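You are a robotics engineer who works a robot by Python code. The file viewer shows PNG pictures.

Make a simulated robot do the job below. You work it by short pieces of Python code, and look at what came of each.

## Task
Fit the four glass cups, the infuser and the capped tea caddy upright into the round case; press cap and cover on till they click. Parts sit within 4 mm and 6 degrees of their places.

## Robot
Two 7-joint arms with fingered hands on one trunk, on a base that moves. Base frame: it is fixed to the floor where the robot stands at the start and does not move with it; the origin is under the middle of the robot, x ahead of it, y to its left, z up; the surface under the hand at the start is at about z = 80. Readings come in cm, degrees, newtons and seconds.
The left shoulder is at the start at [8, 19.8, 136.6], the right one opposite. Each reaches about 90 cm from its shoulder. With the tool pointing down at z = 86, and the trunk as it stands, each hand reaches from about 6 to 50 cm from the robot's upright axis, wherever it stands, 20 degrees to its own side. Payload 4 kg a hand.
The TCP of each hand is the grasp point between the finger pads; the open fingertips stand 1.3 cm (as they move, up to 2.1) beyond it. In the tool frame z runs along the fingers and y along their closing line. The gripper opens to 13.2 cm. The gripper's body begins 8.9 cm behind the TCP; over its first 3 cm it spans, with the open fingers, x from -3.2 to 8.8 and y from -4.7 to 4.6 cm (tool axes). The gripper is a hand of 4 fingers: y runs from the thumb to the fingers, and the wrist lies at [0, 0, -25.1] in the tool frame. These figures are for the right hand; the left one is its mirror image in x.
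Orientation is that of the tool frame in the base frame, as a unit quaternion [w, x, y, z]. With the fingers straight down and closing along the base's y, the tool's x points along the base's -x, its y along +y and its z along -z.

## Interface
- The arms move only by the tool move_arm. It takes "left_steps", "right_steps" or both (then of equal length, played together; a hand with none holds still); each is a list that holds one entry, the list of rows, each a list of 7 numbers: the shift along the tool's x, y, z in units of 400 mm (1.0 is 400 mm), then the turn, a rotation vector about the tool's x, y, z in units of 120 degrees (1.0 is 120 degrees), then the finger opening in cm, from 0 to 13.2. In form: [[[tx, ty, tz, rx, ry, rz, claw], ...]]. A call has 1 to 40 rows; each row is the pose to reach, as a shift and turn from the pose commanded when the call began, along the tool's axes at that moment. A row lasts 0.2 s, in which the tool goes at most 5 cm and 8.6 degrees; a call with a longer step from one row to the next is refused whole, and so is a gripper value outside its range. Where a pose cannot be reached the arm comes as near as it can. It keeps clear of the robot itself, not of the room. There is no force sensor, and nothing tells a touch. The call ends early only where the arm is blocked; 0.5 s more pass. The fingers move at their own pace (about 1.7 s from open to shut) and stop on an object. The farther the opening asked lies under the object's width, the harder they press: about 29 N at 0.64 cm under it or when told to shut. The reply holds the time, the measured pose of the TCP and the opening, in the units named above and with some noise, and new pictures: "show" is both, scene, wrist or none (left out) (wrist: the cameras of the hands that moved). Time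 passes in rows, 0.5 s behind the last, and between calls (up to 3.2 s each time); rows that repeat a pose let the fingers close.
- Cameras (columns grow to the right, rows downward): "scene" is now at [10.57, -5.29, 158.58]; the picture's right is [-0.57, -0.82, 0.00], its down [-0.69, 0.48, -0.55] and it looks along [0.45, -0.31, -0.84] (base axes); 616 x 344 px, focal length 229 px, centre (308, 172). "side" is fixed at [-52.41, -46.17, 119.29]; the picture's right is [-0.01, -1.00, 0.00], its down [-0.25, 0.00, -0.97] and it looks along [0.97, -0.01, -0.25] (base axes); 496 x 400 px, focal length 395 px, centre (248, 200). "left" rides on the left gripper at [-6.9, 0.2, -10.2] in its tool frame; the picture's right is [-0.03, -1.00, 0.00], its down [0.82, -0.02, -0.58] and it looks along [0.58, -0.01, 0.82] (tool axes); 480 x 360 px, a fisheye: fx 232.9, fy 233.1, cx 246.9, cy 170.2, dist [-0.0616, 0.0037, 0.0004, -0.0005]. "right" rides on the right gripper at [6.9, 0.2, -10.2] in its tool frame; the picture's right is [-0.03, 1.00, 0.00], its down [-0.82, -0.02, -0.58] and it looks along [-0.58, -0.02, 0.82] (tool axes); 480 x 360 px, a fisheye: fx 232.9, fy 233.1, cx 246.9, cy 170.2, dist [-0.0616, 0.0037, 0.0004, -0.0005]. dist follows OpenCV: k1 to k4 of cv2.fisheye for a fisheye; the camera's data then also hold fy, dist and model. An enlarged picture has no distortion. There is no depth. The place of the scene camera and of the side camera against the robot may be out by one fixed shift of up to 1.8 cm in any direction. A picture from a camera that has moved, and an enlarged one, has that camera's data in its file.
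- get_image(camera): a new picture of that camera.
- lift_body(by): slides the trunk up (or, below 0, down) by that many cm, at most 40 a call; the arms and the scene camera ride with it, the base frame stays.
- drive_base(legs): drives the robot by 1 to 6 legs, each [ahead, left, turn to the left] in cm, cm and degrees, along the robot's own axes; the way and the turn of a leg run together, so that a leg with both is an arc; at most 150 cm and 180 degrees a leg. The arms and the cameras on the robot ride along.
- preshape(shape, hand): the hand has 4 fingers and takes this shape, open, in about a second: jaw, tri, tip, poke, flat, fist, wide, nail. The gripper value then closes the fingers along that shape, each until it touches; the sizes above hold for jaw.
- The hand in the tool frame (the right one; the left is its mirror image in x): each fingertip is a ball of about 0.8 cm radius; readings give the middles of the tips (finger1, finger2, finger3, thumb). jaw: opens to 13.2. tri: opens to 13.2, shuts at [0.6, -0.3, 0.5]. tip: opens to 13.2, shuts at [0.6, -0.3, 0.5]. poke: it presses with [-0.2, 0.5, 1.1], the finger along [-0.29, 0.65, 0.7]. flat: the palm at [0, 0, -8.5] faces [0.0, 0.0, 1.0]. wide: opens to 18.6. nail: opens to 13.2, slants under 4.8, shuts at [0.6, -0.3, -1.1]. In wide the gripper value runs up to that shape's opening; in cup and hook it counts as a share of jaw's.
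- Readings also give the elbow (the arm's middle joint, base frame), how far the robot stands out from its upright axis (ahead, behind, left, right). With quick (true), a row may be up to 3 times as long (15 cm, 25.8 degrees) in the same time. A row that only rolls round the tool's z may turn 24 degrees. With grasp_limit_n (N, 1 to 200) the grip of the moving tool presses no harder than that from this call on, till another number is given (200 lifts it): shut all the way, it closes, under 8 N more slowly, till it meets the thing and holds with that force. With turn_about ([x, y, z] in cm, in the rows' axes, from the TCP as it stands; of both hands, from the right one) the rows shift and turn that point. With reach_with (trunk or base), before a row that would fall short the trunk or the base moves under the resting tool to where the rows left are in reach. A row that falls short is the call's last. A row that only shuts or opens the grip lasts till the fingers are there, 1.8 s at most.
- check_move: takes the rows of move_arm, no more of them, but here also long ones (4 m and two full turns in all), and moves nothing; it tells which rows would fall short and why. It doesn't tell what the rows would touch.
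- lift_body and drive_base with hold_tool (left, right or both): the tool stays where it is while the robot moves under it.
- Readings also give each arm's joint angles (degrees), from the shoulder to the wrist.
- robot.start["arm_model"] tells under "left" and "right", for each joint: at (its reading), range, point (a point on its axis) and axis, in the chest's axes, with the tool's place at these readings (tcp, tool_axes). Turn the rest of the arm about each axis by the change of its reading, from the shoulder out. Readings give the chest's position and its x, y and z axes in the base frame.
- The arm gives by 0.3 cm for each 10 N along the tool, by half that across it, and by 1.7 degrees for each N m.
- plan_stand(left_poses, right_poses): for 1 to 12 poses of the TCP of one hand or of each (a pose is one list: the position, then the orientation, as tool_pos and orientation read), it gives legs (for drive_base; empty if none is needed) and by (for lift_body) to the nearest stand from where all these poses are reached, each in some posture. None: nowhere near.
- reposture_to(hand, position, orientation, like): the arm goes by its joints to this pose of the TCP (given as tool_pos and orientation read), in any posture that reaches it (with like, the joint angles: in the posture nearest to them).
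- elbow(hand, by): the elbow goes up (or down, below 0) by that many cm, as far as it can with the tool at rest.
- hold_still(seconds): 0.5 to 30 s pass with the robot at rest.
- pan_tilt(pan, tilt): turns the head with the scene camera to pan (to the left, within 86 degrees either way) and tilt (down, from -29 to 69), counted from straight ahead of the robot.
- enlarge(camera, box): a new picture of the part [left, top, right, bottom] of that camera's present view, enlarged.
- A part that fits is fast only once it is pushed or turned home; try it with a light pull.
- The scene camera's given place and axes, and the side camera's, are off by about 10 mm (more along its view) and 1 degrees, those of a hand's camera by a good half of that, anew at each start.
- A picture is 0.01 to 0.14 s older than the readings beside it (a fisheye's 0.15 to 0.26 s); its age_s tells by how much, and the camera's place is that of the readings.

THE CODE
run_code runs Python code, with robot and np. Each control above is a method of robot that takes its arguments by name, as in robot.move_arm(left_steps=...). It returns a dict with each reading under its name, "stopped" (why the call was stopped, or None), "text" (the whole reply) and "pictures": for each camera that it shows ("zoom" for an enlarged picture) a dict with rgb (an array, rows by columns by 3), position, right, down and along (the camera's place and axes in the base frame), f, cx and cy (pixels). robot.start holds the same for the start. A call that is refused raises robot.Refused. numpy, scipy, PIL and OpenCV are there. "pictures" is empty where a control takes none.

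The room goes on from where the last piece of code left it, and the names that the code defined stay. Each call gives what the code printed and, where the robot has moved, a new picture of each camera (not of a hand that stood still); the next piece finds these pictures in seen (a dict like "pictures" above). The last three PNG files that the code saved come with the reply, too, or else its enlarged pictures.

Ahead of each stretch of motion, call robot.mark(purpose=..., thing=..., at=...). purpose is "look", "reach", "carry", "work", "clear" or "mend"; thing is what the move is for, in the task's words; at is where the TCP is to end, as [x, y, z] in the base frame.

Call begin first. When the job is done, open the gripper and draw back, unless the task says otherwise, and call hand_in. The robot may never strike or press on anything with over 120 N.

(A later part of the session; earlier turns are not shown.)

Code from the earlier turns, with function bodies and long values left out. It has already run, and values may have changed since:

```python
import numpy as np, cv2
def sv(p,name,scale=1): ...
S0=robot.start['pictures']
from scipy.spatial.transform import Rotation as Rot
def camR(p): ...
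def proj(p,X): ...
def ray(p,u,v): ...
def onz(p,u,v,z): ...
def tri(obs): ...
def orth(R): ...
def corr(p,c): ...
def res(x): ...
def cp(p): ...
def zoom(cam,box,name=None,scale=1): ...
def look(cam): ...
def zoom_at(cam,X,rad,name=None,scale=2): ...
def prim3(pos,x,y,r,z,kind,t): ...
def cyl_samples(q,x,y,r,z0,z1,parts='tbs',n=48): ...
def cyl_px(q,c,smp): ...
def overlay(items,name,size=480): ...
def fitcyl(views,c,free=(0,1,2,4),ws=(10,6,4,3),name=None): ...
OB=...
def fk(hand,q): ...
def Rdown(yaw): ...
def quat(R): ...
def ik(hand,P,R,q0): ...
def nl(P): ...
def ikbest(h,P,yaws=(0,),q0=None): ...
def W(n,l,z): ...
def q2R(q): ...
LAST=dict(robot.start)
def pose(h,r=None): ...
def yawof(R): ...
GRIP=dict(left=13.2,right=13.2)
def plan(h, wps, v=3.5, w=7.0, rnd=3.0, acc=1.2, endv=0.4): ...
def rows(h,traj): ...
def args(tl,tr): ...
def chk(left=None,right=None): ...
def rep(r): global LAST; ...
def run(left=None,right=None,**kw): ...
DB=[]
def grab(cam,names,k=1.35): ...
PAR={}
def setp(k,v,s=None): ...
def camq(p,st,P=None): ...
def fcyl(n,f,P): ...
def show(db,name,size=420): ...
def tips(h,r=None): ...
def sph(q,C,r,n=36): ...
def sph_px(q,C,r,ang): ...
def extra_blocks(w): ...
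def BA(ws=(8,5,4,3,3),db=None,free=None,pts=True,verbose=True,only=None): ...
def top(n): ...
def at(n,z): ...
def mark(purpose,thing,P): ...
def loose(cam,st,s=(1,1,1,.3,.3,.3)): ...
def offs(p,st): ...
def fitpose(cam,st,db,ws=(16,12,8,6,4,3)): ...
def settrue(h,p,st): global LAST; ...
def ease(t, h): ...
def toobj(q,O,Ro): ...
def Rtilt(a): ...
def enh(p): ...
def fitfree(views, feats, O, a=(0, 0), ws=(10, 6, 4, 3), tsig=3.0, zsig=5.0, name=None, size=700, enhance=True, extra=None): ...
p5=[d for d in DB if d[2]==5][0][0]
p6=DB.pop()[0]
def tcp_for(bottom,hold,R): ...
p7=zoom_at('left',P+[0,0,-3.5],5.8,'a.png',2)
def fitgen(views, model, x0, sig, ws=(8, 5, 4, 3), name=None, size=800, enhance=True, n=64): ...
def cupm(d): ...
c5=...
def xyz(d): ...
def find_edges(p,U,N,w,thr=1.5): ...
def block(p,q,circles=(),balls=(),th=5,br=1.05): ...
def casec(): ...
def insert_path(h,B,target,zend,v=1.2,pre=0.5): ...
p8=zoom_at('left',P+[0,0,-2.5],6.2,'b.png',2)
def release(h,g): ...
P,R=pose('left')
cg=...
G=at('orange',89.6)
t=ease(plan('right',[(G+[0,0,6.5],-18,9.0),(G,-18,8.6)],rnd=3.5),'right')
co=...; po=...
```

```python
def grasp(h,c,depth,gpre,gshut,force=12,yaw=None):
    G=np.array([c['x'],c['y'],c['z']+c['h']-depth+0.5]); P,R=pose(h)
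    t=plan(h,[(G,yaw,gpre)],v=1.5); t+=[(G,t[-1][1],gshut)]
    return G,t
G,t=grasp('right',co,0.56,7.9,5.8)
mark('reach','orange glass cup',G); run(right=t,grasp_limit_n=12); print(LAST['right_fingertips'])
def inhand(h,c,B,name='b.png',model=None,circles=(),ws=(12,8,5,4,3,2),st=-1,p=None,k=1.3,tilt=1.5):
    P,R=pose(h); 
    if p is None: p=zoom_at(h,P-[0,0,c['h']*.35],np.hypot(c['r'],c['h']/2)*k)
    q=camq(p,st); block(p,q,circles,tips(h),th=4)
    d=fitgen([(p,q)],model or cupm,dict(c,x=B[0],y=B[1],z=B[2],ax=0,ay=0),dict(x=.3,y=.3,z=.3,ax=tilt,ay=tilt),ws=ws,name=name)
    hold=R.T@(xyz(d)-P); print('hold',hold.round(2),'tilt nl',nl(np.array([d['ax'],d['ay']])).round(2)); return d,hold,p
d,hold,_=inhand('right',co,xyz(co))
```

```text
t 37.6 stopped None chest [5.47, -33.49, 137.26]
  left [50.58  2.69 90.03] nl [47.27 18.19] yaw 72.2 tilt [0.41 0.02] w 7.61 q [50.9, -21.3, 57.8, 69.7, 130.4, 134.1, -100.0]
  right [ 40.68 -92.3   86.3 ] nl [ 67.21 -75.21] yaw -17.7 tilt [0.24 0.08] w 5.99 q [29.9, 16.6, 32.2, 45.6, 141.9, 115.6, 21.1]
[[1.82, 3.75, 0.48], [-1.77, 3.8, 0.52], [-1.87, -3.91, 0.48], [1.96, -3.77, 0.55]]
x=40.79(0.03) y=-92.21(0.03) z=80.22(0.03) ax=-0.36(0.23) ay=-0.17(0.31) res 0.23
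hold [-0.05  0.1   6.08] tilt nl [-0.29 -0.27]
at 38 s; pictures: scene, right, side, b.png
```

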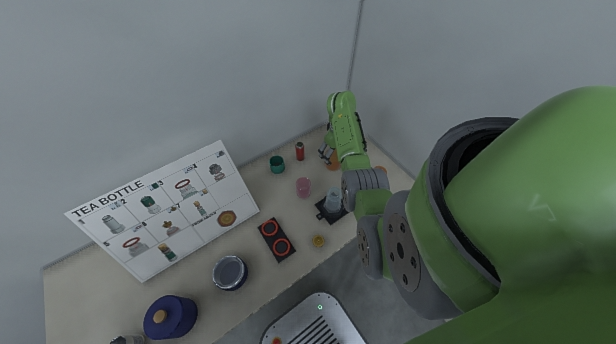

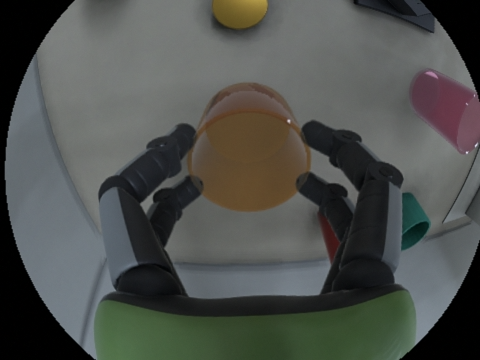

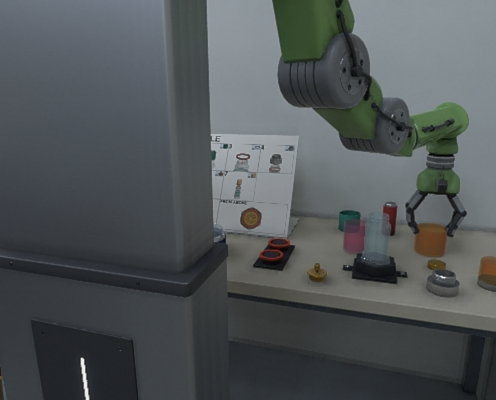

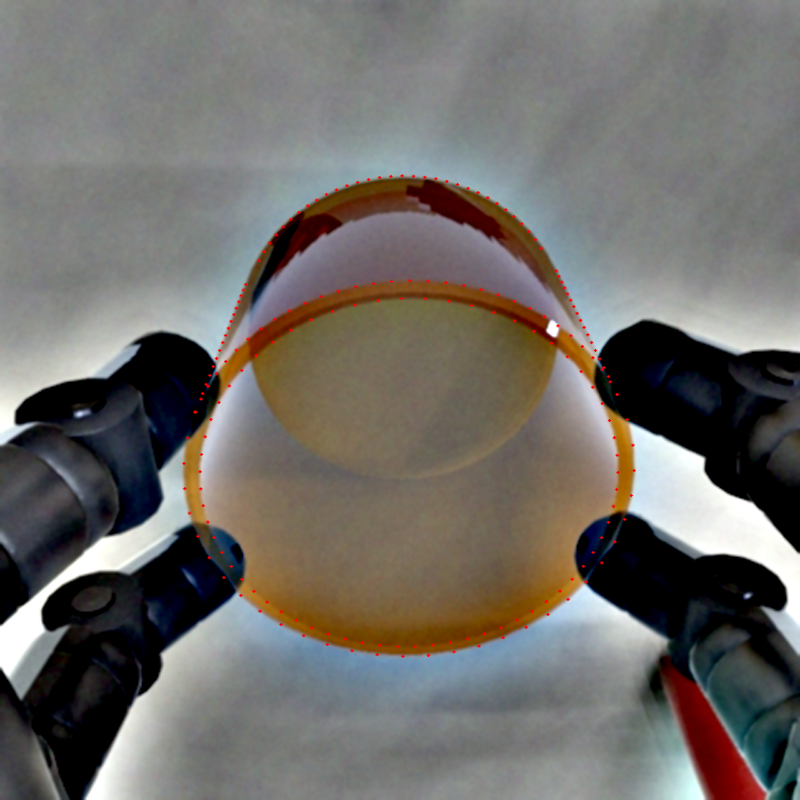

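```python
def casem(d): return [(PAR['case.r'],0,PAR['case.h'],'sb'),(PAR['case.rl'],0,PAR['case.ht'],'f'),(PAR['case.rl'],0,PAR['case.h'],'n'),(PAR['case.ri'],0,PAR['case.ht'],'n'),(PAR['case.ri'],0,PAR['case.h'],'f')]
pc=zoom_at('scene',at('case',84),6.5); qc=camq(pc,-1)
cs=fitgen([(pc,qc)],casem,dict(x=PAR['case.x'],y=PAR['case.y'],z=80.15),dict(x=.3,y=.3,z=.1))
P,R=pose('right'); Rg=Rdown(-18); hold[2]+=.12
G=tcp_for(at('case',87.4),hold,Rg)
t=ease(plan('right',[(P+[0,0,9.5],-18,None),(W(63,-60,97.5),-18,None),(G+[0,0,4],-18,None),(G,-18,None)],rnd=3.5,v=4),'right')
for p,_,_ in t: print(nl(p).round(1),p[2].round(1),end='; ')
if chk(right=t):
    mark('carry','orange glass cup',G-[0,0,6]); run(right=t); print(LAST['right_fingertips'])
    P,R=pose('right'); p9=zoom_at('right',P+[0,0,-4.5],5.8,'a.png',2)
```

```text
x=42.12(0.03) y=-37.08(0.01) z=80.17(0.08) res 0.47
[ 67.2 -75.2] 87.5; [ 67.2 -75.2] 89.9; [ 67.2 -75.1] 93.3; [ 66.7 -73.3] 95.7; [ 65.7 -69.8] 96.4; [ 64.6 -66. ] 96.8; [ 63.6 -62.1] 97.2; [ 62.5 -58.3] 97.5; [ 61.3 -54.5] 97.5; [ 60.2 -50.7] 97.5; [ 59.  -46.9] 97.5; [ 57.9 -43. ] 97.5; [ 56.7 -39.2] 97.6; [ 55.6 -35.4] 97.6; [ 54.5 -31.8] 97.6; [ 53.5 -28.6] 97.6; [ 52.6 -25.8] 97.6; [ 52.  -23.8] 97.2; [ 51.7 -22.6] 96.3; [ 51.5 -22.1] 95.3; [ 51.5 -22.1] 94.2; [ 51.5 -22.1] 93.7; [ 51.5 -22.1] 93.6; [ 51.5 -22.1] 93.6; 0 24 rows: every row is in reach
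t 43.3 stopped None chest [5.47, -33.26, 137.28]
  left [50.58  2.75 89.98] nl [47.25 18.25] yaw 72.2 tilt [0.41 0.02] w 7.61 q [50.7, -21.4, 57.8, 69.7, 130.4, 134.2, -99.9]
  right [ 42.3  -37.01  93.61] nl [ 51.67 -22.13] yaw -18.3 tilt [-0.23  0.04] w 5.99 q [-44.5, -6.1, 40.4, 81.8, 112.1, 157.0, 66.7]
[[1.82, 3.75, 0.48], [-1.77, 3.8, 0.52], [-1.87, -3.91, 0.48], [1.81, -3.73, 0.42]]
at 43 s; pictures: scene, right, side, a.png
```

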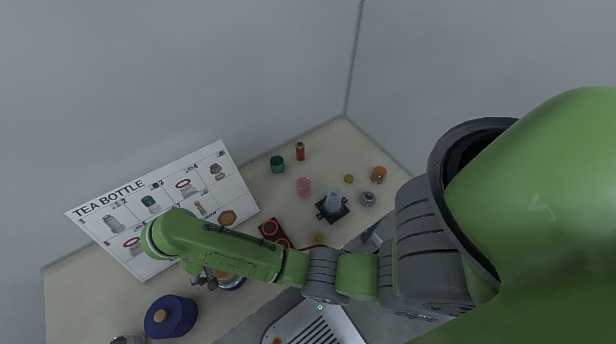

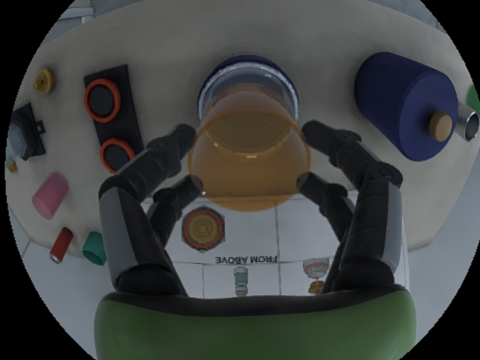

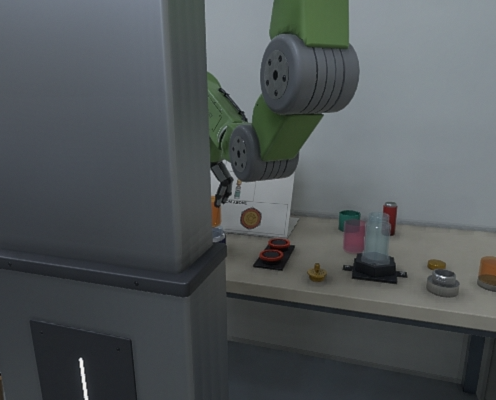

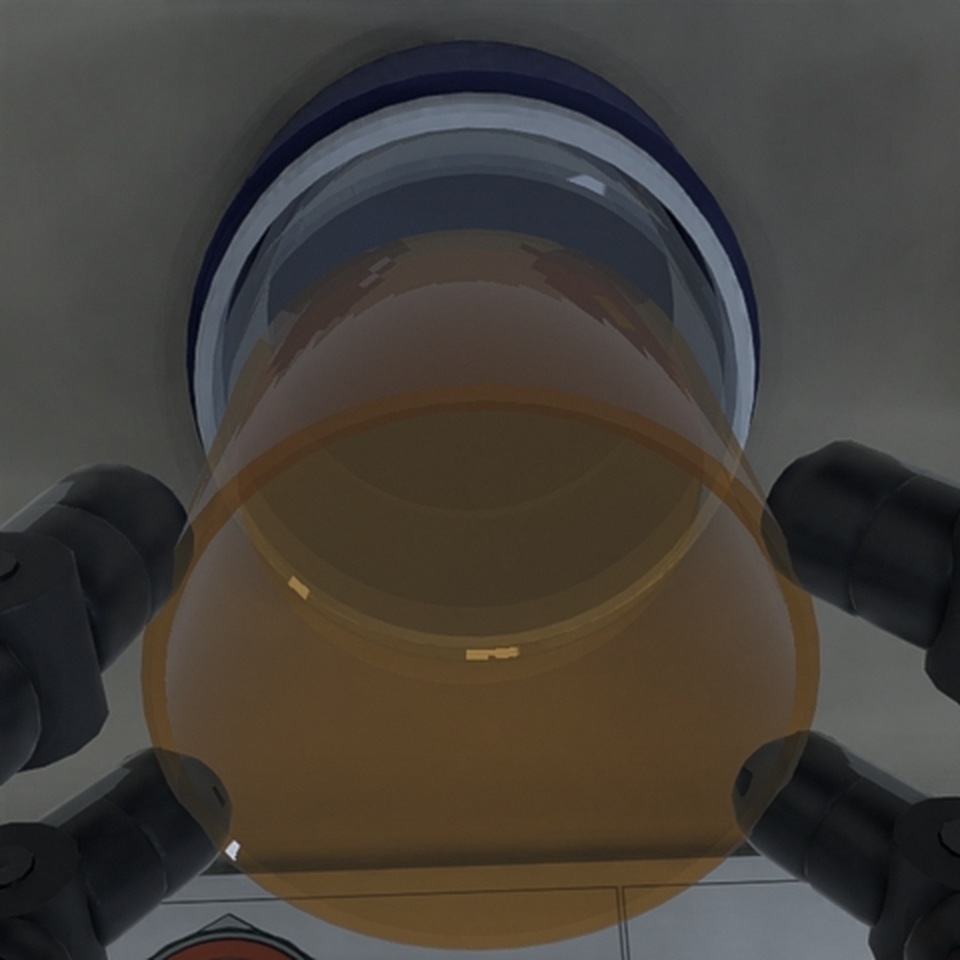

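```python
def cupc(d): # circles of a fitted cup, for masking
    Rm=Rtilt([d.get('ax',0),d.get('ay',0)]); T=xyz(d)+Rm[:,2]*d['h']
    return [(d['x'],d['y'],d['rb'],d['z']),(T[0],T[1],d['r'],T[2]),(T[0],T[1],d['ri'],T[2])]
def casec2(d): return [(d['x'],d['y'],PAR[a],d['z']+(PAR[b] if b else 0)) for a,b in [('case.r',None),('case.r','case.h'),('case.rl','case.h'),('case.rl','case.ht'),('case.ri','case.ht'),('case.ri','case.h')]]
def rimm(d): return [(d['ri'],0,d['h'],'t'),(d['r'],0,d['h'],'t')]
def draw(p,q,sets,name,size=960):
    t=np.linspace(0,2*np.pi,90)
    overlay([(p,[(np.vstack([proj(q,np.c_[x+r*np.cos(t),y+r*np.sin(t),z+0*t]) for x,y,r,z in cs_]),col) for cs_,col in sets])],name,size)
q9=camq(p9,-1); p9['block']=None
k=fitgen([(p9,q9)],casem,dict(x=PAR['case.x'],y=PAR['case.y'],z=80.15),dict(x=.3,y=.3,z=.2),ws=(12,8,5,3,2))
d,hold,_=inhand('right',co,P+R@hold,p=p9,circles=casec2(k),ws=(10,8,5,4,3,2))
block(p9,q9,casec2(k)+cupc(d),tips('right'),th=3)
tg=fitgen([(p9,q9)],rimm,dict(c5,x=k['x'],y=k['y'],z=k['z']+.5),dict(x=.15,y=.15,z=.15),ws=(6,5,4,3,2),name='c.png')
print('held-case',nl(xyz(d)-xyz(k)).round(2),'rim-case',nl(xyz(tg)-xyz(k)).round(2),round(tg['z']-k['z'],2))
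draw(p9,q9,[(casec2(k),(0,255,0)),(cupc(d),(255,0,0)),(cupc(tg)[1:],(255,255,0))],'a.png')
```

```text
x=42.19(0.01) y=-36.91(0.01) z=80.25(0.05) res 0.30
x=42.32(0.02) y=-37.06(0.03) z=87.56(0.03) ax=0.04(0.20) ay=0.08(0.30) res 0.24
hold [-0.06 -0.04  6.05] tilt nl [0.01 0.08]
x=42.15(0.02) y=-36.90(0.02) z=80.76(0.08) res 0.30
held-case [ 0.16 -0.11] rim-case [-0.04 -0.01] 0.51
at 43 s; pictures: b.png, c.png, a.png
```

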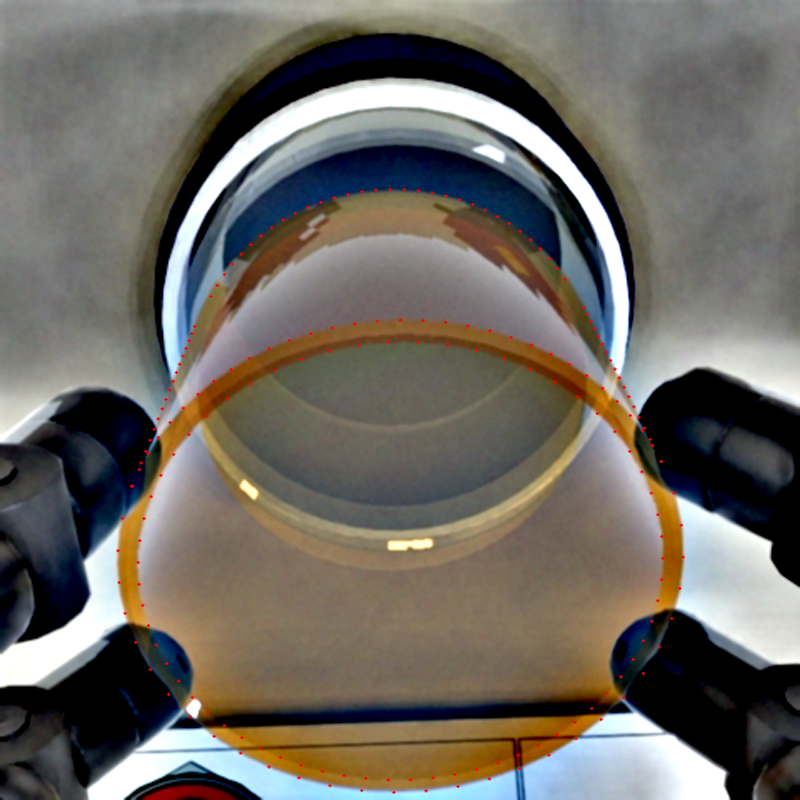

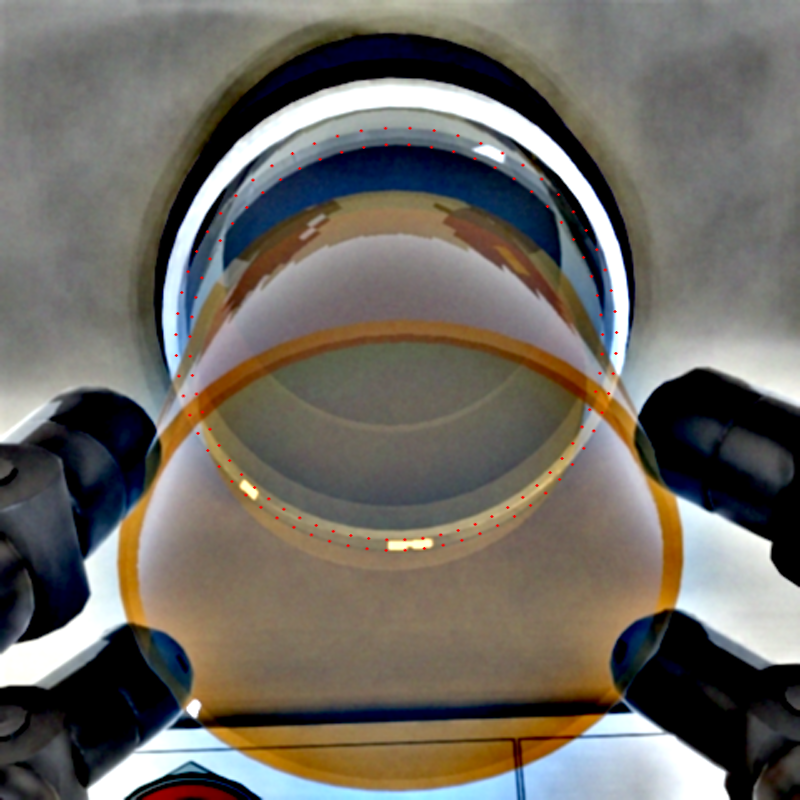

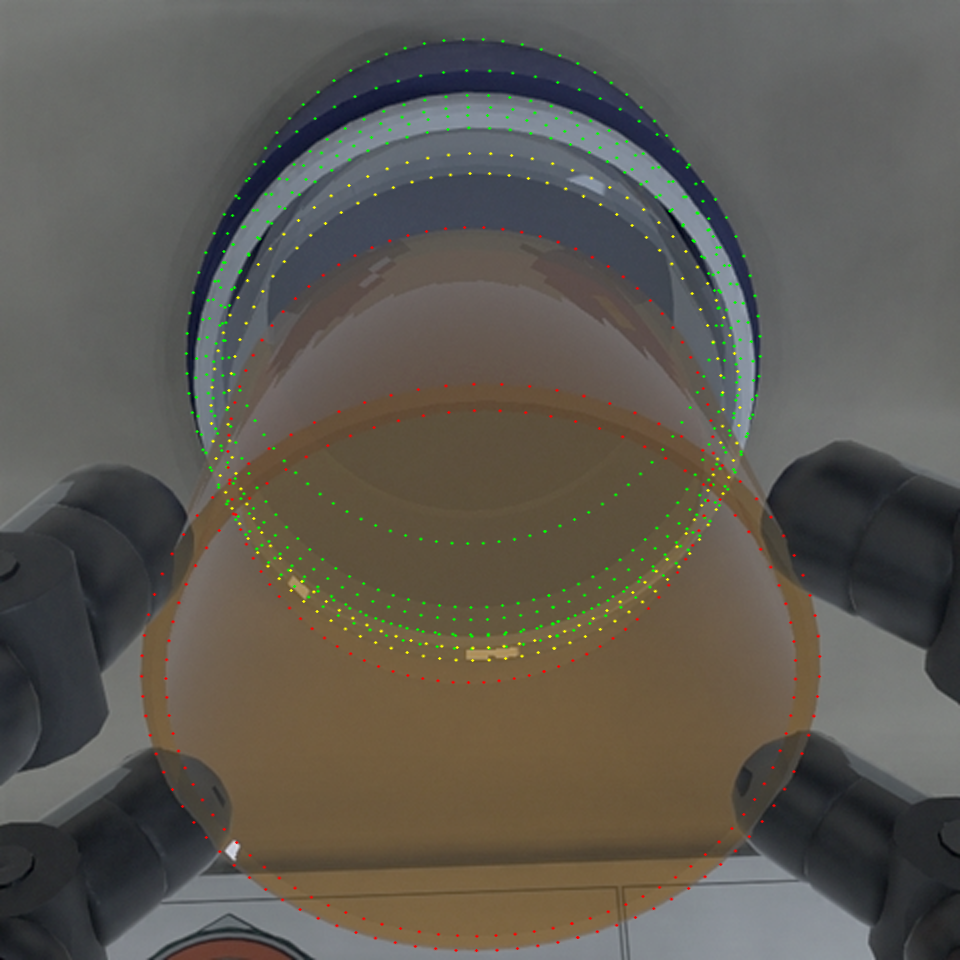

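```python
t=insert_path('right',xyz(d),xyz(tg),tg['z']+tg['h']+1.27)
mark('carry','orange glass cup',t[-1][0]); run(right=t)
P,R=pose('right'); p10=zoom_at('right',P+[0,0,-2.5],6.2,'a.png',2)
d2,hold2,_=inhand('right',co,P+R@hold,p=p10,circles=casec2(k),ws=(6,5,4,3,2))
p10['block']=None
k2=fitgen([(p10,camq(p10,-1))],casem,dict(x=k['x'],y=k['y'],z=k['z']),dict(x=.3,y=.3,z=.2),ws=(12,8,5,3,2)); print(nl(xyz(d2)-xyz(k2)),d2['z']-k2['z'])
```

```text
t 45.8 stopped None chest [5.5, -33.25, 137.61]
  left [50.58  2.75 89.98] nl [47.25 18.25] yaw 72.2 tilt [0.41 0.02] w 7.61 q [50.7, -21.2, 57.2, 69.8, 130.9, 133.5, -99.5]
  right [ 42.18 -36.83  87.76] nl [ 51.5  -21.99] yaw -18.3 tilt [-0.23  0.04] w 5.99 q [-44.9, -2.1, 25.8, 84.5, 127.0, 138.7, 82.0]
x=42.17(0.03) y=-36.95(0.04) z=81.82(0.05) ax=0.17(0.25) ay=1.45(0.40) res 0.31
hold [-0.05 -0.11  5.94] tilt nl [-0.29  1.44]
x=42.31(0.01) y=-36.70(0.01) z=80.15(0.04) res 0.47
[-0.06329595 -0.28122051] 1.6629846769795478
at 46 s; pictures: scene, right, side, a.png, b.png
```

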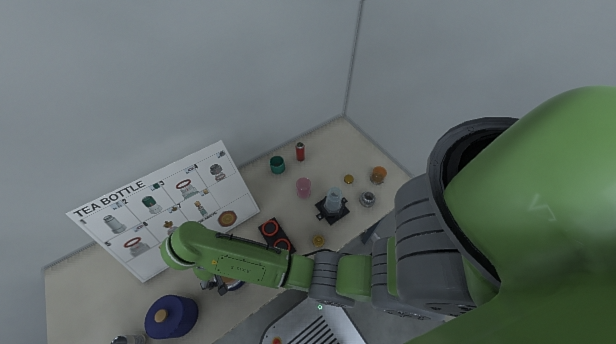

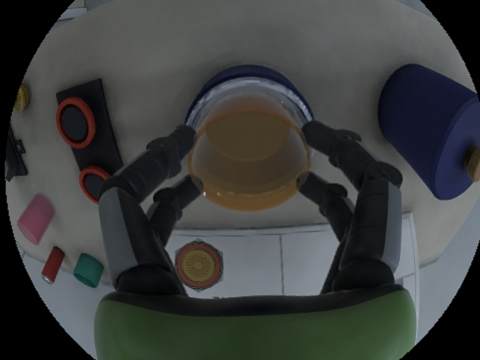

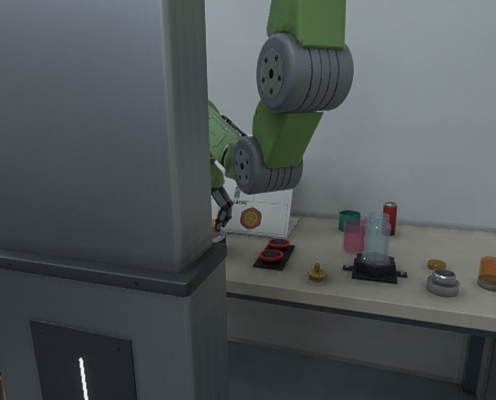

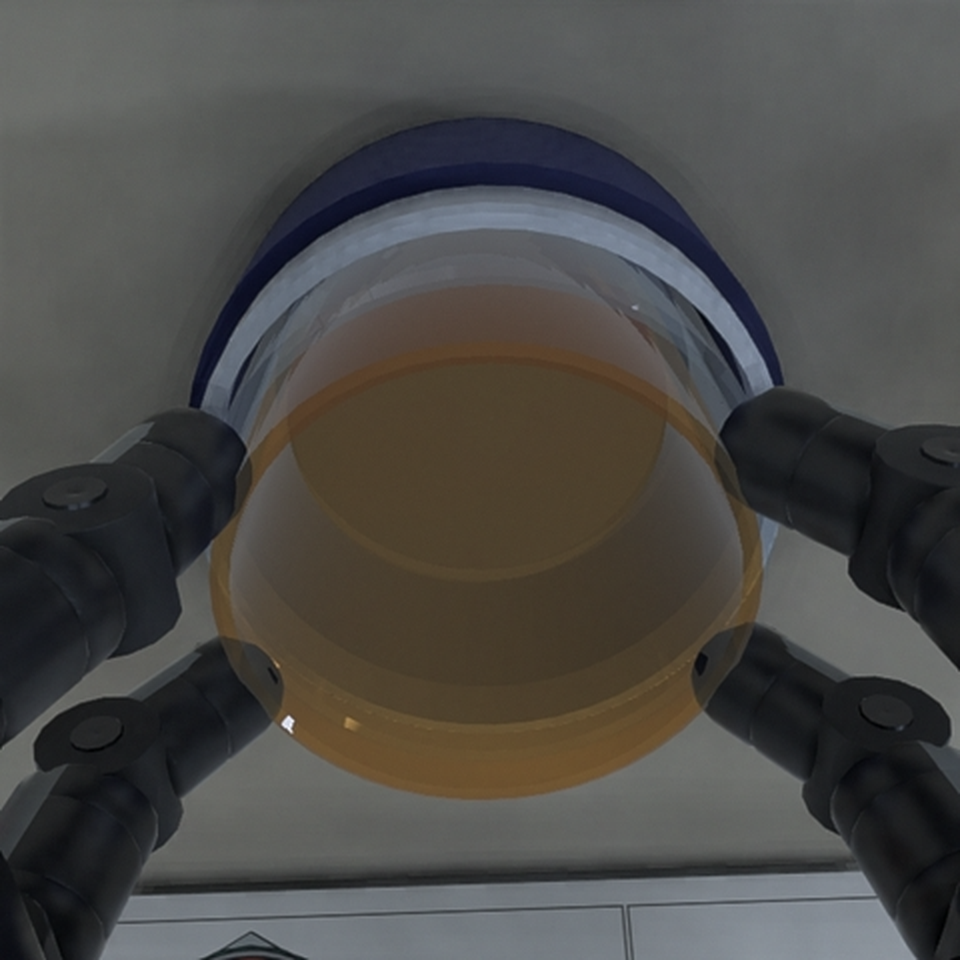

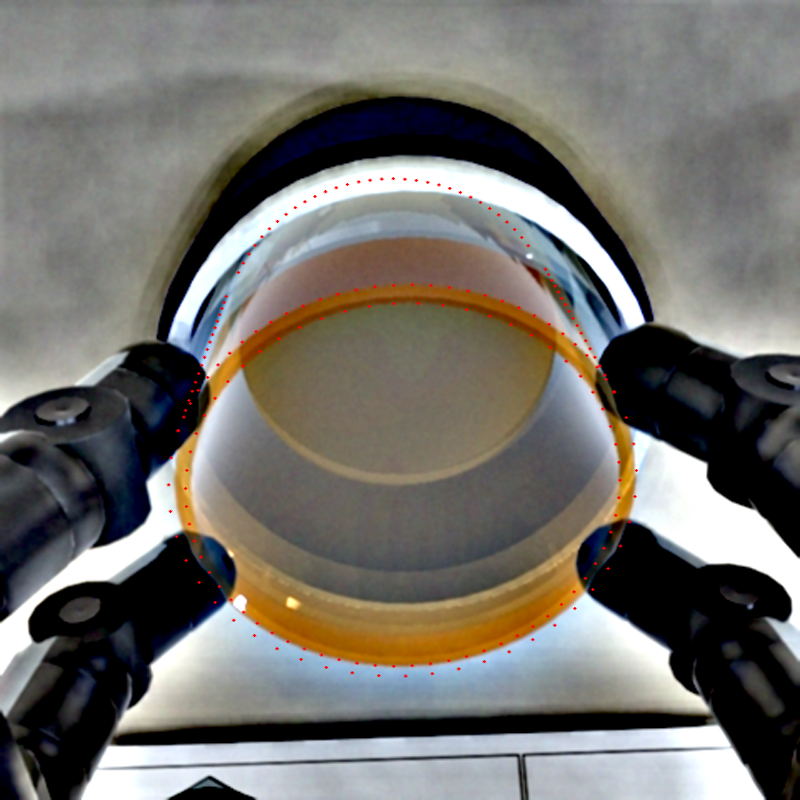

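```python
def release(h,g0,g1,dz=0.):
    P,R=pose(h); P=P-[0,0,dz]; t=([(P,R,GRIP[h])] if dz else [])+[(P,R,g0),(P,R,g0+.35),(P,R,g1)]
    return t
def chain(h,t0,wps,**kw):
    global LAST
    sl,sg=LAST,GRIP[h]; LAST=dict(LAST); LAST[h+'_tool_pos']=t0[-1][0]; LAST[h+'_orientation']=quat(t0[-1][1]); GRIP[h]=t0[-1][2]
    t=plan(h,wps,**kw); LAST=sl; GRIP[h]=sg; return t0+t
P,R=pose('right'); G=at('pink',90.7)
t=chain('right',release('right',6.35,7.8,.15),[(P+[0,0,7],-18,7.8),(W(61,-50,95),-18,7),(G+[0,0,4],-18,6.6),(G,-18,6.6)],rnd=3.5,v=4)
t=ease(t,'right')
for p,_,_ in t: print(nl(p).round(1),p[2].round(1),end='; ')
if chk(right=t):
    mark('clear','orange glass cup',G); run(right=t)
    pc=zoom_at('scene',at('case',84),7,'a.png',2)
    pp=zoom_at('right',at('pink',84),5.2)
    cpk=fitgen([(pp,camq(pp,-1))],cupm,dict(x=OB['pink'][0],y=OB['pink'][1],z=80.15,r=2.75,h=7.1,rb=2.7,ri=2.5),dict(x=.3,y=.3,z=.15,r=.03,h=.1,rb=.1,ri=.1),ws=(12,8,5,4,3),name='b.png')
```

```text
[ 51.5 -22. ] 87.6; [ 51.5 -22. ] 87.6; [ 51.5 -22. ] 87.6; [ 51.5 -22. ] 87.6; [ 51.5 -22. ] 88.8; [ 51.5 -22. ] 91.2; [ 51.8 -22.9] 93.8; [ 52.8 -25.8] 94.8; [ 54.1 -29.6] 94.8; [ 55.3 -33.3] 94.9; [ 56.6 -37.1] 94.9; [ 57.9 -40.9] 94.9; [ 59.2 -44.6] 95.0; [ 60.4 -48.1] 95.0; [ 61.3 -51.3] 94.9; [ 62. -54.] 94.8; [ 62.5 -55.8] 94.2; [ 62.7 -56.8] 93.3; [ 62.8 -57.2] 92.2; [ 62.8 -57.2] 91.2; [ 62.8 -57.2] 90.8; [ 62.8 -57.2] 90.7; [ 62.8 -57.2] 90.7; 0 23 rows: every row is in reach
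t 51.1 stopped None chest [5.45, -33.34, 137.56]
  left [50.55  2.7  90.01] nl [47.24 18.19] yaw 72.2 tilt [0.41 0.02] w 7.61 q [50.8, -21.2, 57.2, 69.8, 130.9, 133.5, -99.5]
  right [ 42.14 -73.82  90.65] nl [ 62.89 -57.19] yaw -17.8 tilt [0. 0.] w 6.63 q [10.4, -8.2, 43.2, 74.4, 125.5, 140.7, 24.7]
x=42.12(0.05) y=-73.80(0.02) z=80.25(0.11) r=2.77(0.02) h=7.11(0.08) rb=2.71(0.04) ri=2.52(0.02) res 0.23
at 51 s; pictures: scene, right, side, a.png, b.png
```

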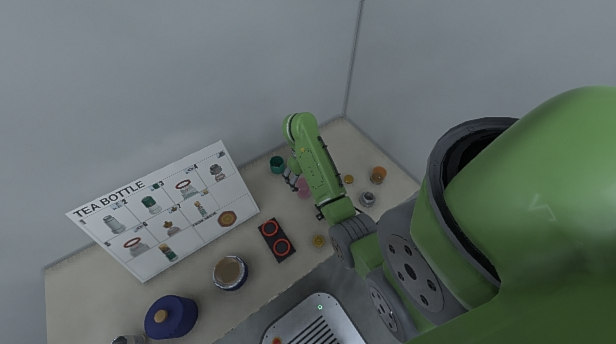

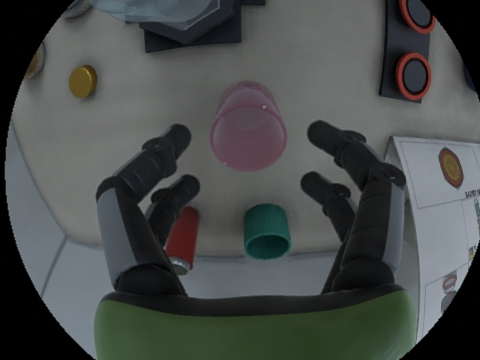

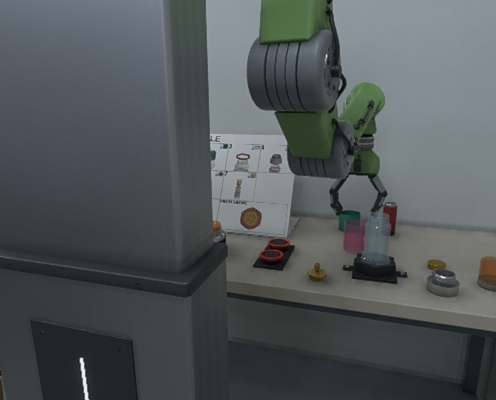

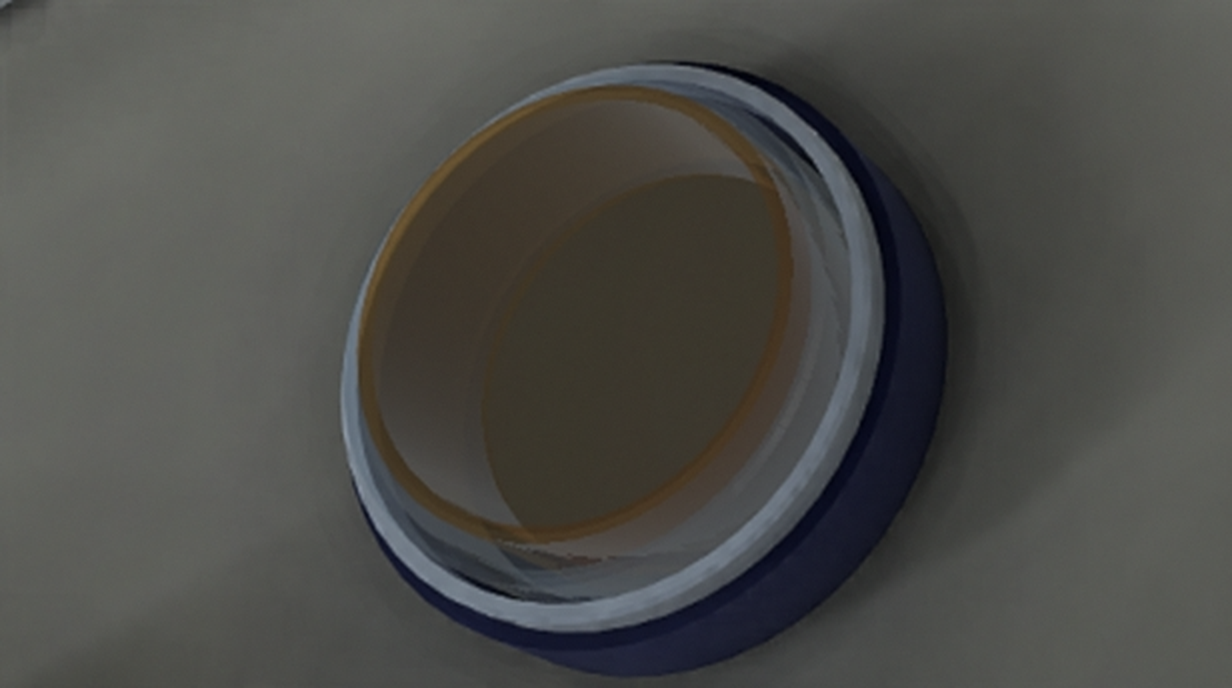

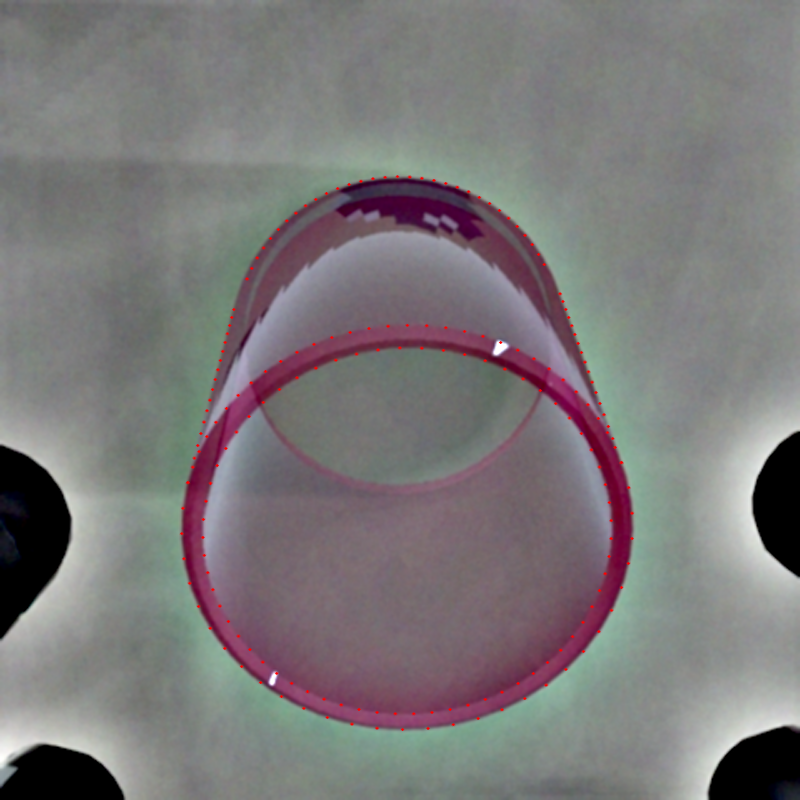

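```python
qc=camq(pc,-1); ks=fitgen([(pc,qc)],casem,dict(x=42.15,y=-37,z=80.15),dict(x=.3,y=.3,z=.05))
block(pc,qc,casec2(ks),th=3); os_=fitgen([(pc,qc)],rimm,dict(co,x=ks['x'],y=ks['y'],z=ks['z']+.9),dict(x=.2,y=.2,z=.1),ws=(8,6,4,3)); print('orange-case',nl(xyz(os_)-xyz(ks)).round(2),round(os_['z']-ks['z'],2))
pg=zoom_at('left',at('green',84),5.2)
cg=fitgen([(pg,camq(pg,-1))],cupm,cg,dict(x=.3,y=.3,z=.1),ws=(6,5,4,3))
G,t=grasp('left',cg,0.43,6.9,4.8)
mark('reach','green glass cup',G); run(left=t,grasp_limit_n=12); print(LAST['left_fingertips'])
d,hold,_=inhand('left',cg,xyz(cg))
```

```text
x=42.11(0.02) y=-37.06(0.01) z=80.16(0.05) res 0.69
x=42.05(0.04) y=-37.15(0.02) z=81.06(0.10) res 0.24
orange-case [-0.03 -0.1 ] 0.91
x=50.69(0.01) y=2.65(0.01) z=80.23(0.02) res 0.24
t 53.3 stopped None chest [5.46, -33.35, 137.56]
  left [50.67  2.86 86.99] nl [47.31 18.38] yaw 72.2 tilt [0.41 0.02] w 5.04 q [50.7, -19.0, 51.4, 69.5, 135.2, 126.8, -95.1]
  right [ 42.15 -73.82  90.65] nl [ 62.9  -57.18] yaw -17.8 tilt [0. 0.] w 6.63 q [10.4, -8.2, 43.2, 74.4, 125.5, 140.7, 24.7]
[[-1.78, 3.26, 0.5], [1.85, 3.15, 0.41], [1.81, -3.29, 0.56], [-1.87, -3.42, 0.47]]
x=50.82(0.03) y=2.64(0.03) z=80.45(0.05) ax=0.17(0.34) ay=0.45(0.22) res 0.46
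hold [ 0.18 -0.16  6.54] tilt nl [0.02 0.48]
at 53 s; pictures: scene, left, side, b.png
```

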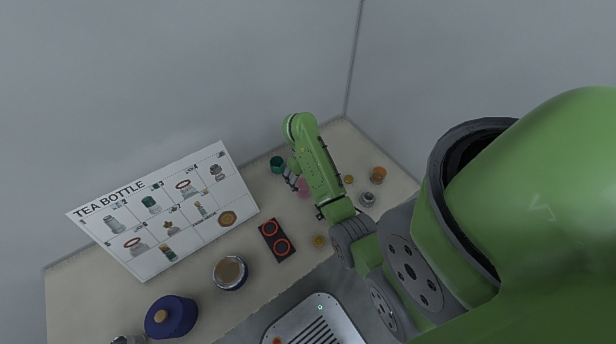

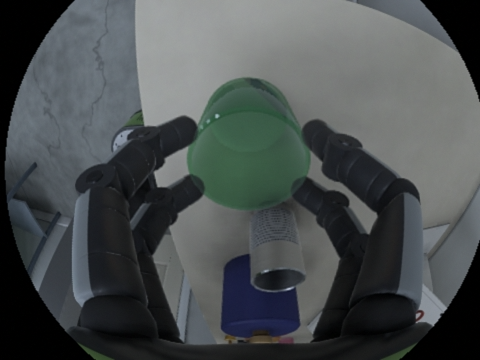

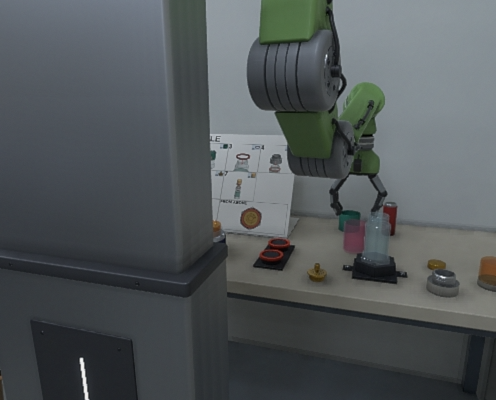

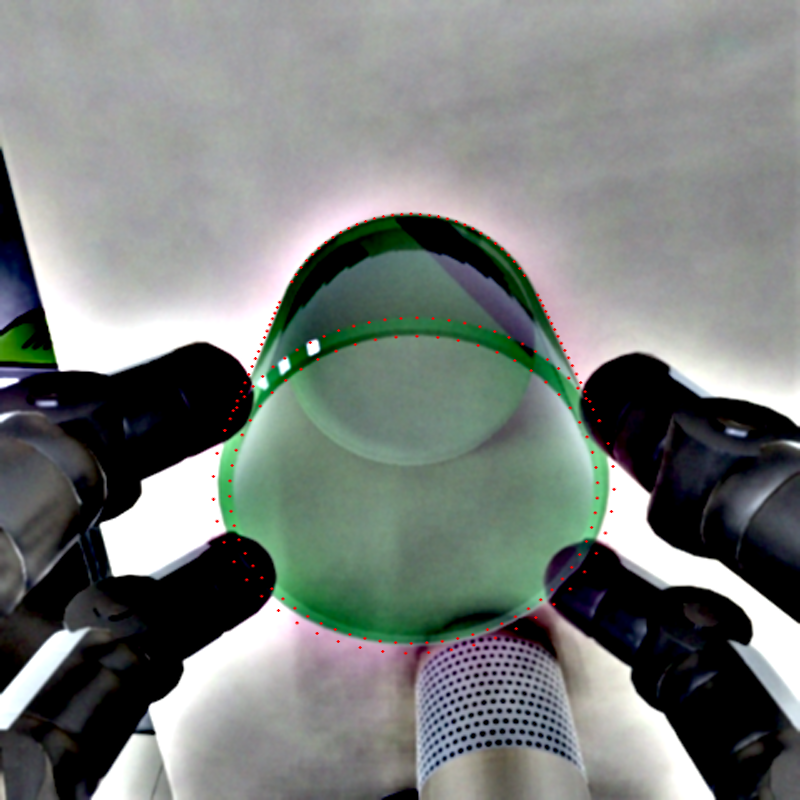

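```python
def score(p,q,model,d,w=1.0):
    o=toobj(q,xyz(d),Rtilt([d.get('ax',0),d.get('ay',0)])); sc=0;n=0
    for f in model(d):
        c=(0,0,*f[:3]); smp=cyl_samples(o,*c,f[3],n=64)
        if not smp: continue
        U,N=cyl_px(o,c,smp); E,ok=find_edges(p,U,N,3,thr=1.0); r=np.abs(((U-E)*N).sum(1)); sc+=(np.exp(-(r/w)**2)*ok).sum(); n+=len(r)
    return sc/n
import io,contextlib
def multifit(p,q,model,d0,sig,name=None,dzs=(-.3,-.15,0,.15,.3),ws=(6,4,3,2),dxy=((0,0),)):
    res=[]
    for dz in dzs:
      for dx,dy in dxy:
        with contextlib.redirect_stdout(io.StringIO()): d=fitgen([(p,q)],model,dict(d0,x=d0['x']+dx,y=d0['y']+dy,z=d0['z']+dz),sig,ws=ws)
        res.append((score(p,q,model,d),d))
    res.sort(key=lambda a:-a[0]); print([(round(s,2),round(d['z'],2)) for s,d in res[:6]])
    return fitgen([(p,q)],model,res[0][1],sig,ws=(2,),name=name)
def inhand(h,c,B,name='b.png',model=None,circles=(),p=None,k=1.3,tilt=1.0,a0=(0,0),**kw):
    P,R=pose(h)
    if p is None: p=zoom_at(h,P-[0,0,c['h']*.35],np.hypot(c['r'],c['h']/2)*k)
    q=camq(p,-1); block(p,q,circles,tips(h),th=4)
    d=multifit(p,q,model or cupm,dict(c,x=B[0],y=B[1],z=B[2],ax=a0[0],ay=a0[1]),dict(x=.3,y=.3,z=.3,ax=tilt,ay=tilt),name=name,**kw)
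    hold=R.T@(xyz(d)-P); print('hold',hold.round(2),'tilt nl',nl(np.array([d['ax'],d['ay']])).round(2),'depth',round(c['h']-hold[2]+.5,2)); return d,hold,p
d,hold,_=inhand('left',cg,xyz(d)-[0,0,.1])
```

```text
[(np.float64(0.64), np.float64(80.19)), (np.float64(0.64), np.float64(80.18)), (np.float64(0.64), np.float64(80.2)), (np.float64(0.44), np.float64(80.45)), (np.float64(0.38), np.float64(80.43))]
x=50.82(0.03) y=2.60(0.03) z=80.19(0.03) ax=0.01(0.29) ay=0.11(0.21) res 0.22
hold [ 0.22 -0.17  6.8 ] tilt nl [-0.02  0.1 ] depth 0.27
at 53 s; pictures: b.png
```

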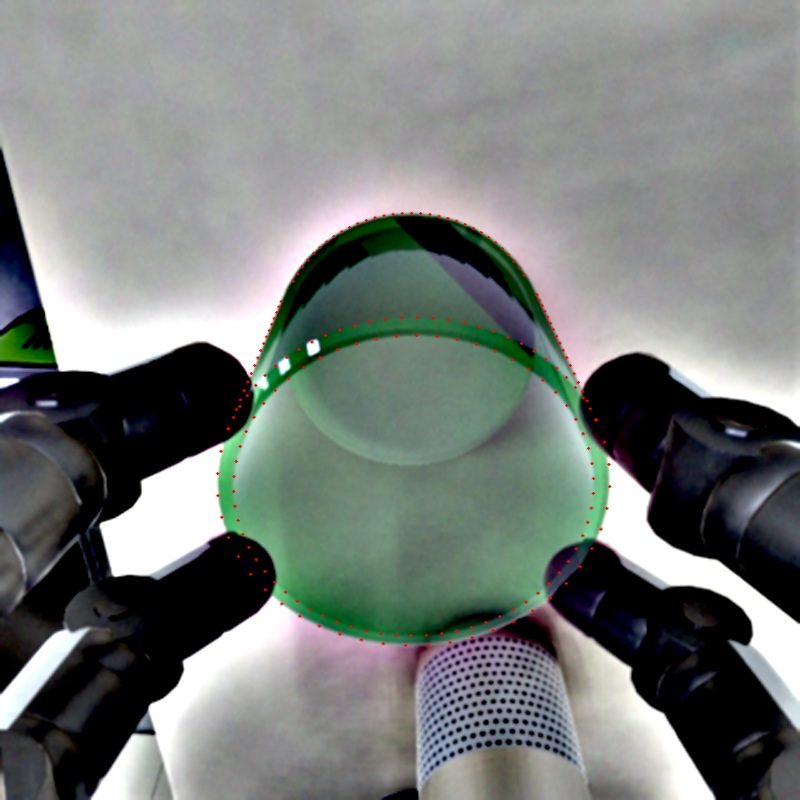

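```python
P,R=pose('left'); Rg=Rdown(72); Gg=tcp_for(at('case',88.2),hold,Rg)
mark('carry','green glass cup',Gg-[0,0,6.3])
run(left=plan('left',[(P+[0,0,2],None,None)],v=1.0,acc=.6)); P,R=pose('left')
d,hold,_=inhand('left',cg,P+R@hold)
if abs(hold[2]-6.8)<.1:
    t=ease(plan('left',[(at('green',96),72,None),(W(55.5,6,100),72,None),(W(57,-9,100),72,None),(Gg+[0,0,4.5],72,None),(Gg,72,None)],rnd=3.5),'left')
    for p,_,_ in t: print(nl(p).round(1),p[2].round(1),end='; ')
    if chk(left=t):
        run(left=t); P,R=pose('left'); p11=zoom_at('left',P+[0,0,-5],5.6,'a.png',2)
```

```text
t 54.4 stopped None chest [5.48, -33.34, 137.56]
  left [50.81  2.8  88.91] nl [47.46 18.36] yaw 72.2 tilt [0.41 0.02] w 5.04 q [50.6, -20.4, 55.0, 69.9, 132.4, 131.2, -97.9]
  right [ 42.19 -73.86  90.6 ] nl [ 62.95 -57.21] yaw -17.8 tilt [0. 0.] w 6.63 q [10.4, -8.1, 43.1, 74.3, 125.6, 140.6, 24.8]
[(np.float64(0.25), np.float64(82.26)), (np.float64(0.22), np.float64(82.27)), (np.float64(0.2), np.float64(82.38)), (np.float64(0.19), np.float64(82.0)), (np.float64(0.19), np.float64(81.98))]
x=50.81(0.04) y=2.54(0.03) z=82.27(0.05) ax=0.41(0.43) ay=0.09(0.32) res 0.76
hold [ 0.26 -0.04  6.64] tilt nl [0.36 0.22] depth 0.44
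at 54 s; pictures: scene, left, side, b.png
```

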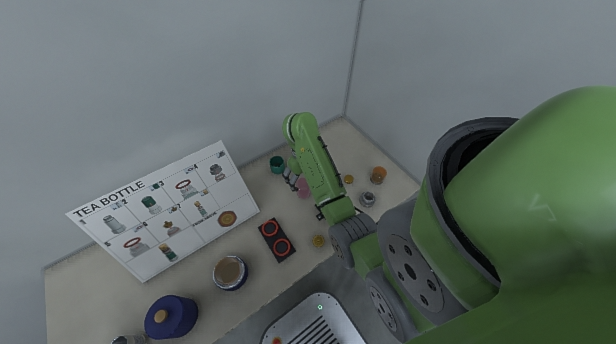

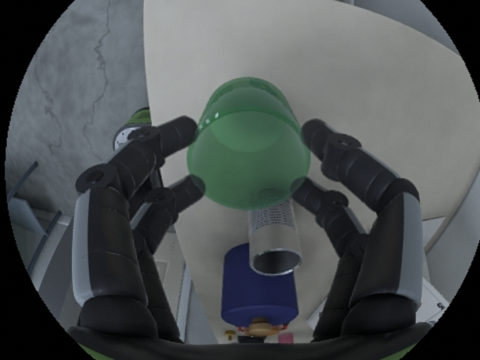

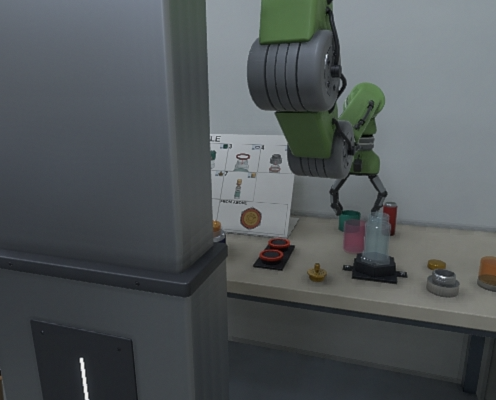

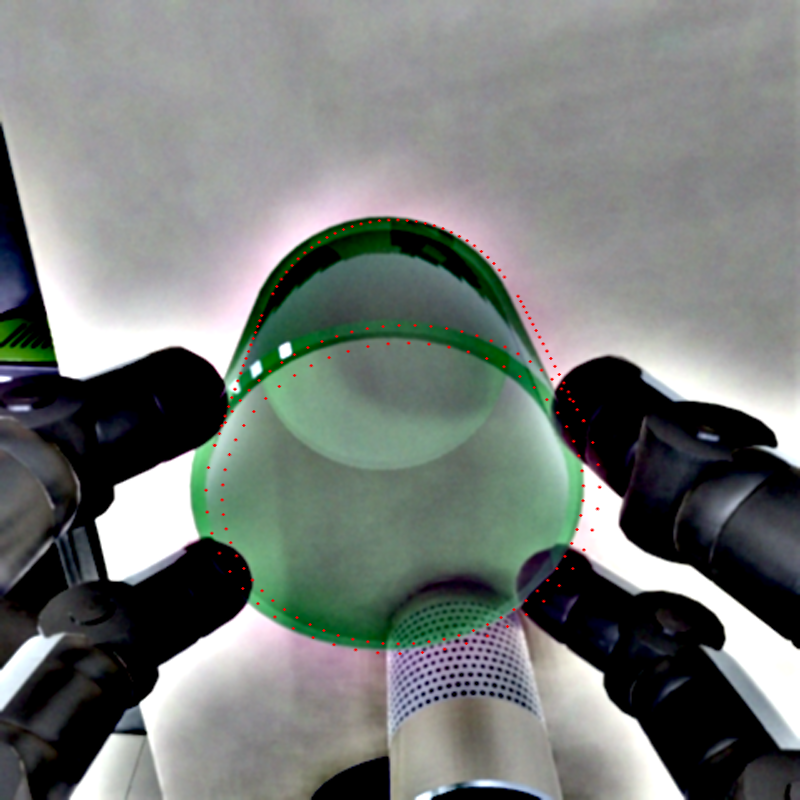

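```python
def Rread(yaw,tl):
    z=np.array([np.radians(tl[0]),np.radians(tl[1]),-1.]); z/=np.linalg.norm(z); x=Rdown(yaw)[:,0]; x=x-z*np.dot(x,z); x/=np.linalg.norm(x); return np.c_[x,np.cross(z,x),z]
pcur=look('left')
def dbp(cam,st): return [d[0] for d in DB if d[0]['cam']==cam and d[2]==st][0]
LOG=dict(left=[(S0['left'],[56.34,-11.02,107.34],0,(-.11,.11)),(dbp('left',1),[62.62,-6.8,103.77],72,(-.03,-.16)),(dbp('left',2),[62.59,-6.82,103.77],71.8,(.07,-.09)),(p5,[70.56,-4.2,88.97],71.8,(.07,-.09)),(p6,[70.64,-4.35,85.64],72.3,(.07,-.09)),(p7,[42.05,-36.75,91.89],71.9,(-.23,.12)),(p8,[42.21,-37.07,86.3],71.9,(-.23,.12)),(pg,[50.55,2.7,90.01],72.2,(.41,.02)),(pcur,[50.81,2.8,88.91],72.2,(.41,.02))],
 right=[(S0['right'],[34.09,-40.53,101.28],0,(-.11,.11)),(dbp('right',2),[25.1,-82.37,101.44],-18.4,(-.11,.02)),(po,[40.73,-92.3,89.59],-17.7,(.36,.06)),(p9,[42.3,-37.01,93.61],-18.3,(-.23,.04)),(p10,[42.18,-36.83,87.76],-18.3,(-.23,.04)),(pp,[42.14,-73.82,90.65],-17.8,(0,0))])
MT={}
for h in LOG:
    Rs=[Rread(y,tl).T@orth(p['R0']) for p,P,y,tl in LOG[h]]; Rm=Rot.from_matrix(Rs).mean()
    print(h,np.degrees((Rot.from_matrix(Rs)*Rm.inv()).as_rotvec()).round(2).tolist())
    offs_=np.array([(orth(p['R0'])@Rm.as_matrix().T).T@(np.array(p['position'])-P) for p,P,y,tl in LOG[h]]); print(offs_.round(2),offs_.mean(0).round(3))
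    MT[h]=(Rm.as_matrix(),offs_.mean(0))
```

```text
left [[0.15, -0.1, 0.06], [-0.11, 0.06, 0.04], [0.11, -0.06, -0.04], [0.06, -0.0, 0.01], [0.06, -0.02, 0.04], [0.01, 0.07, 0.08], [0.02, -0.05, -0.03], [-0.15, 0.08, -0.13], [-0.16, 0.03, -0.04]]
[[ -6.79   0.26 -10.27]
 [ -7.06   0.09 -10.01]
 [ -7.12   0.27 -10.26]
 [ -6.9    0.21 -10.16]
 [ -6.94   0.13 -10.25]
 [ -6.89   0.16 -10.15]
 [ -6.89   0.1  -10.17]
 [ -7.     0.31 -10.24]
 [ -6.84   0.44 -10.3 ]] [ -6.935   0.218 -10.201]
right [[0.04, -0.11, 0.04], [-0.04, 0.03, -0.13], [-0.04, 0.15, 0.08], [-0.02, -0.04, 0.05], [0.05, -0.03, 0.0], [0.01, 0.01, -0.04]]
[[  6.75   0.17 -10.18]
 [  6.86   0.06 -10.1 ]
 [  6.85   0.06 -10.12]
 [  6.88   0.06 -10.18]
 [  6.88   0.16 -10.07]
 [  6.94   0.1  -10.28]] [  6.86    0.099 -10.155]
at 54 s; pictures: none, as the robot has not moved
```

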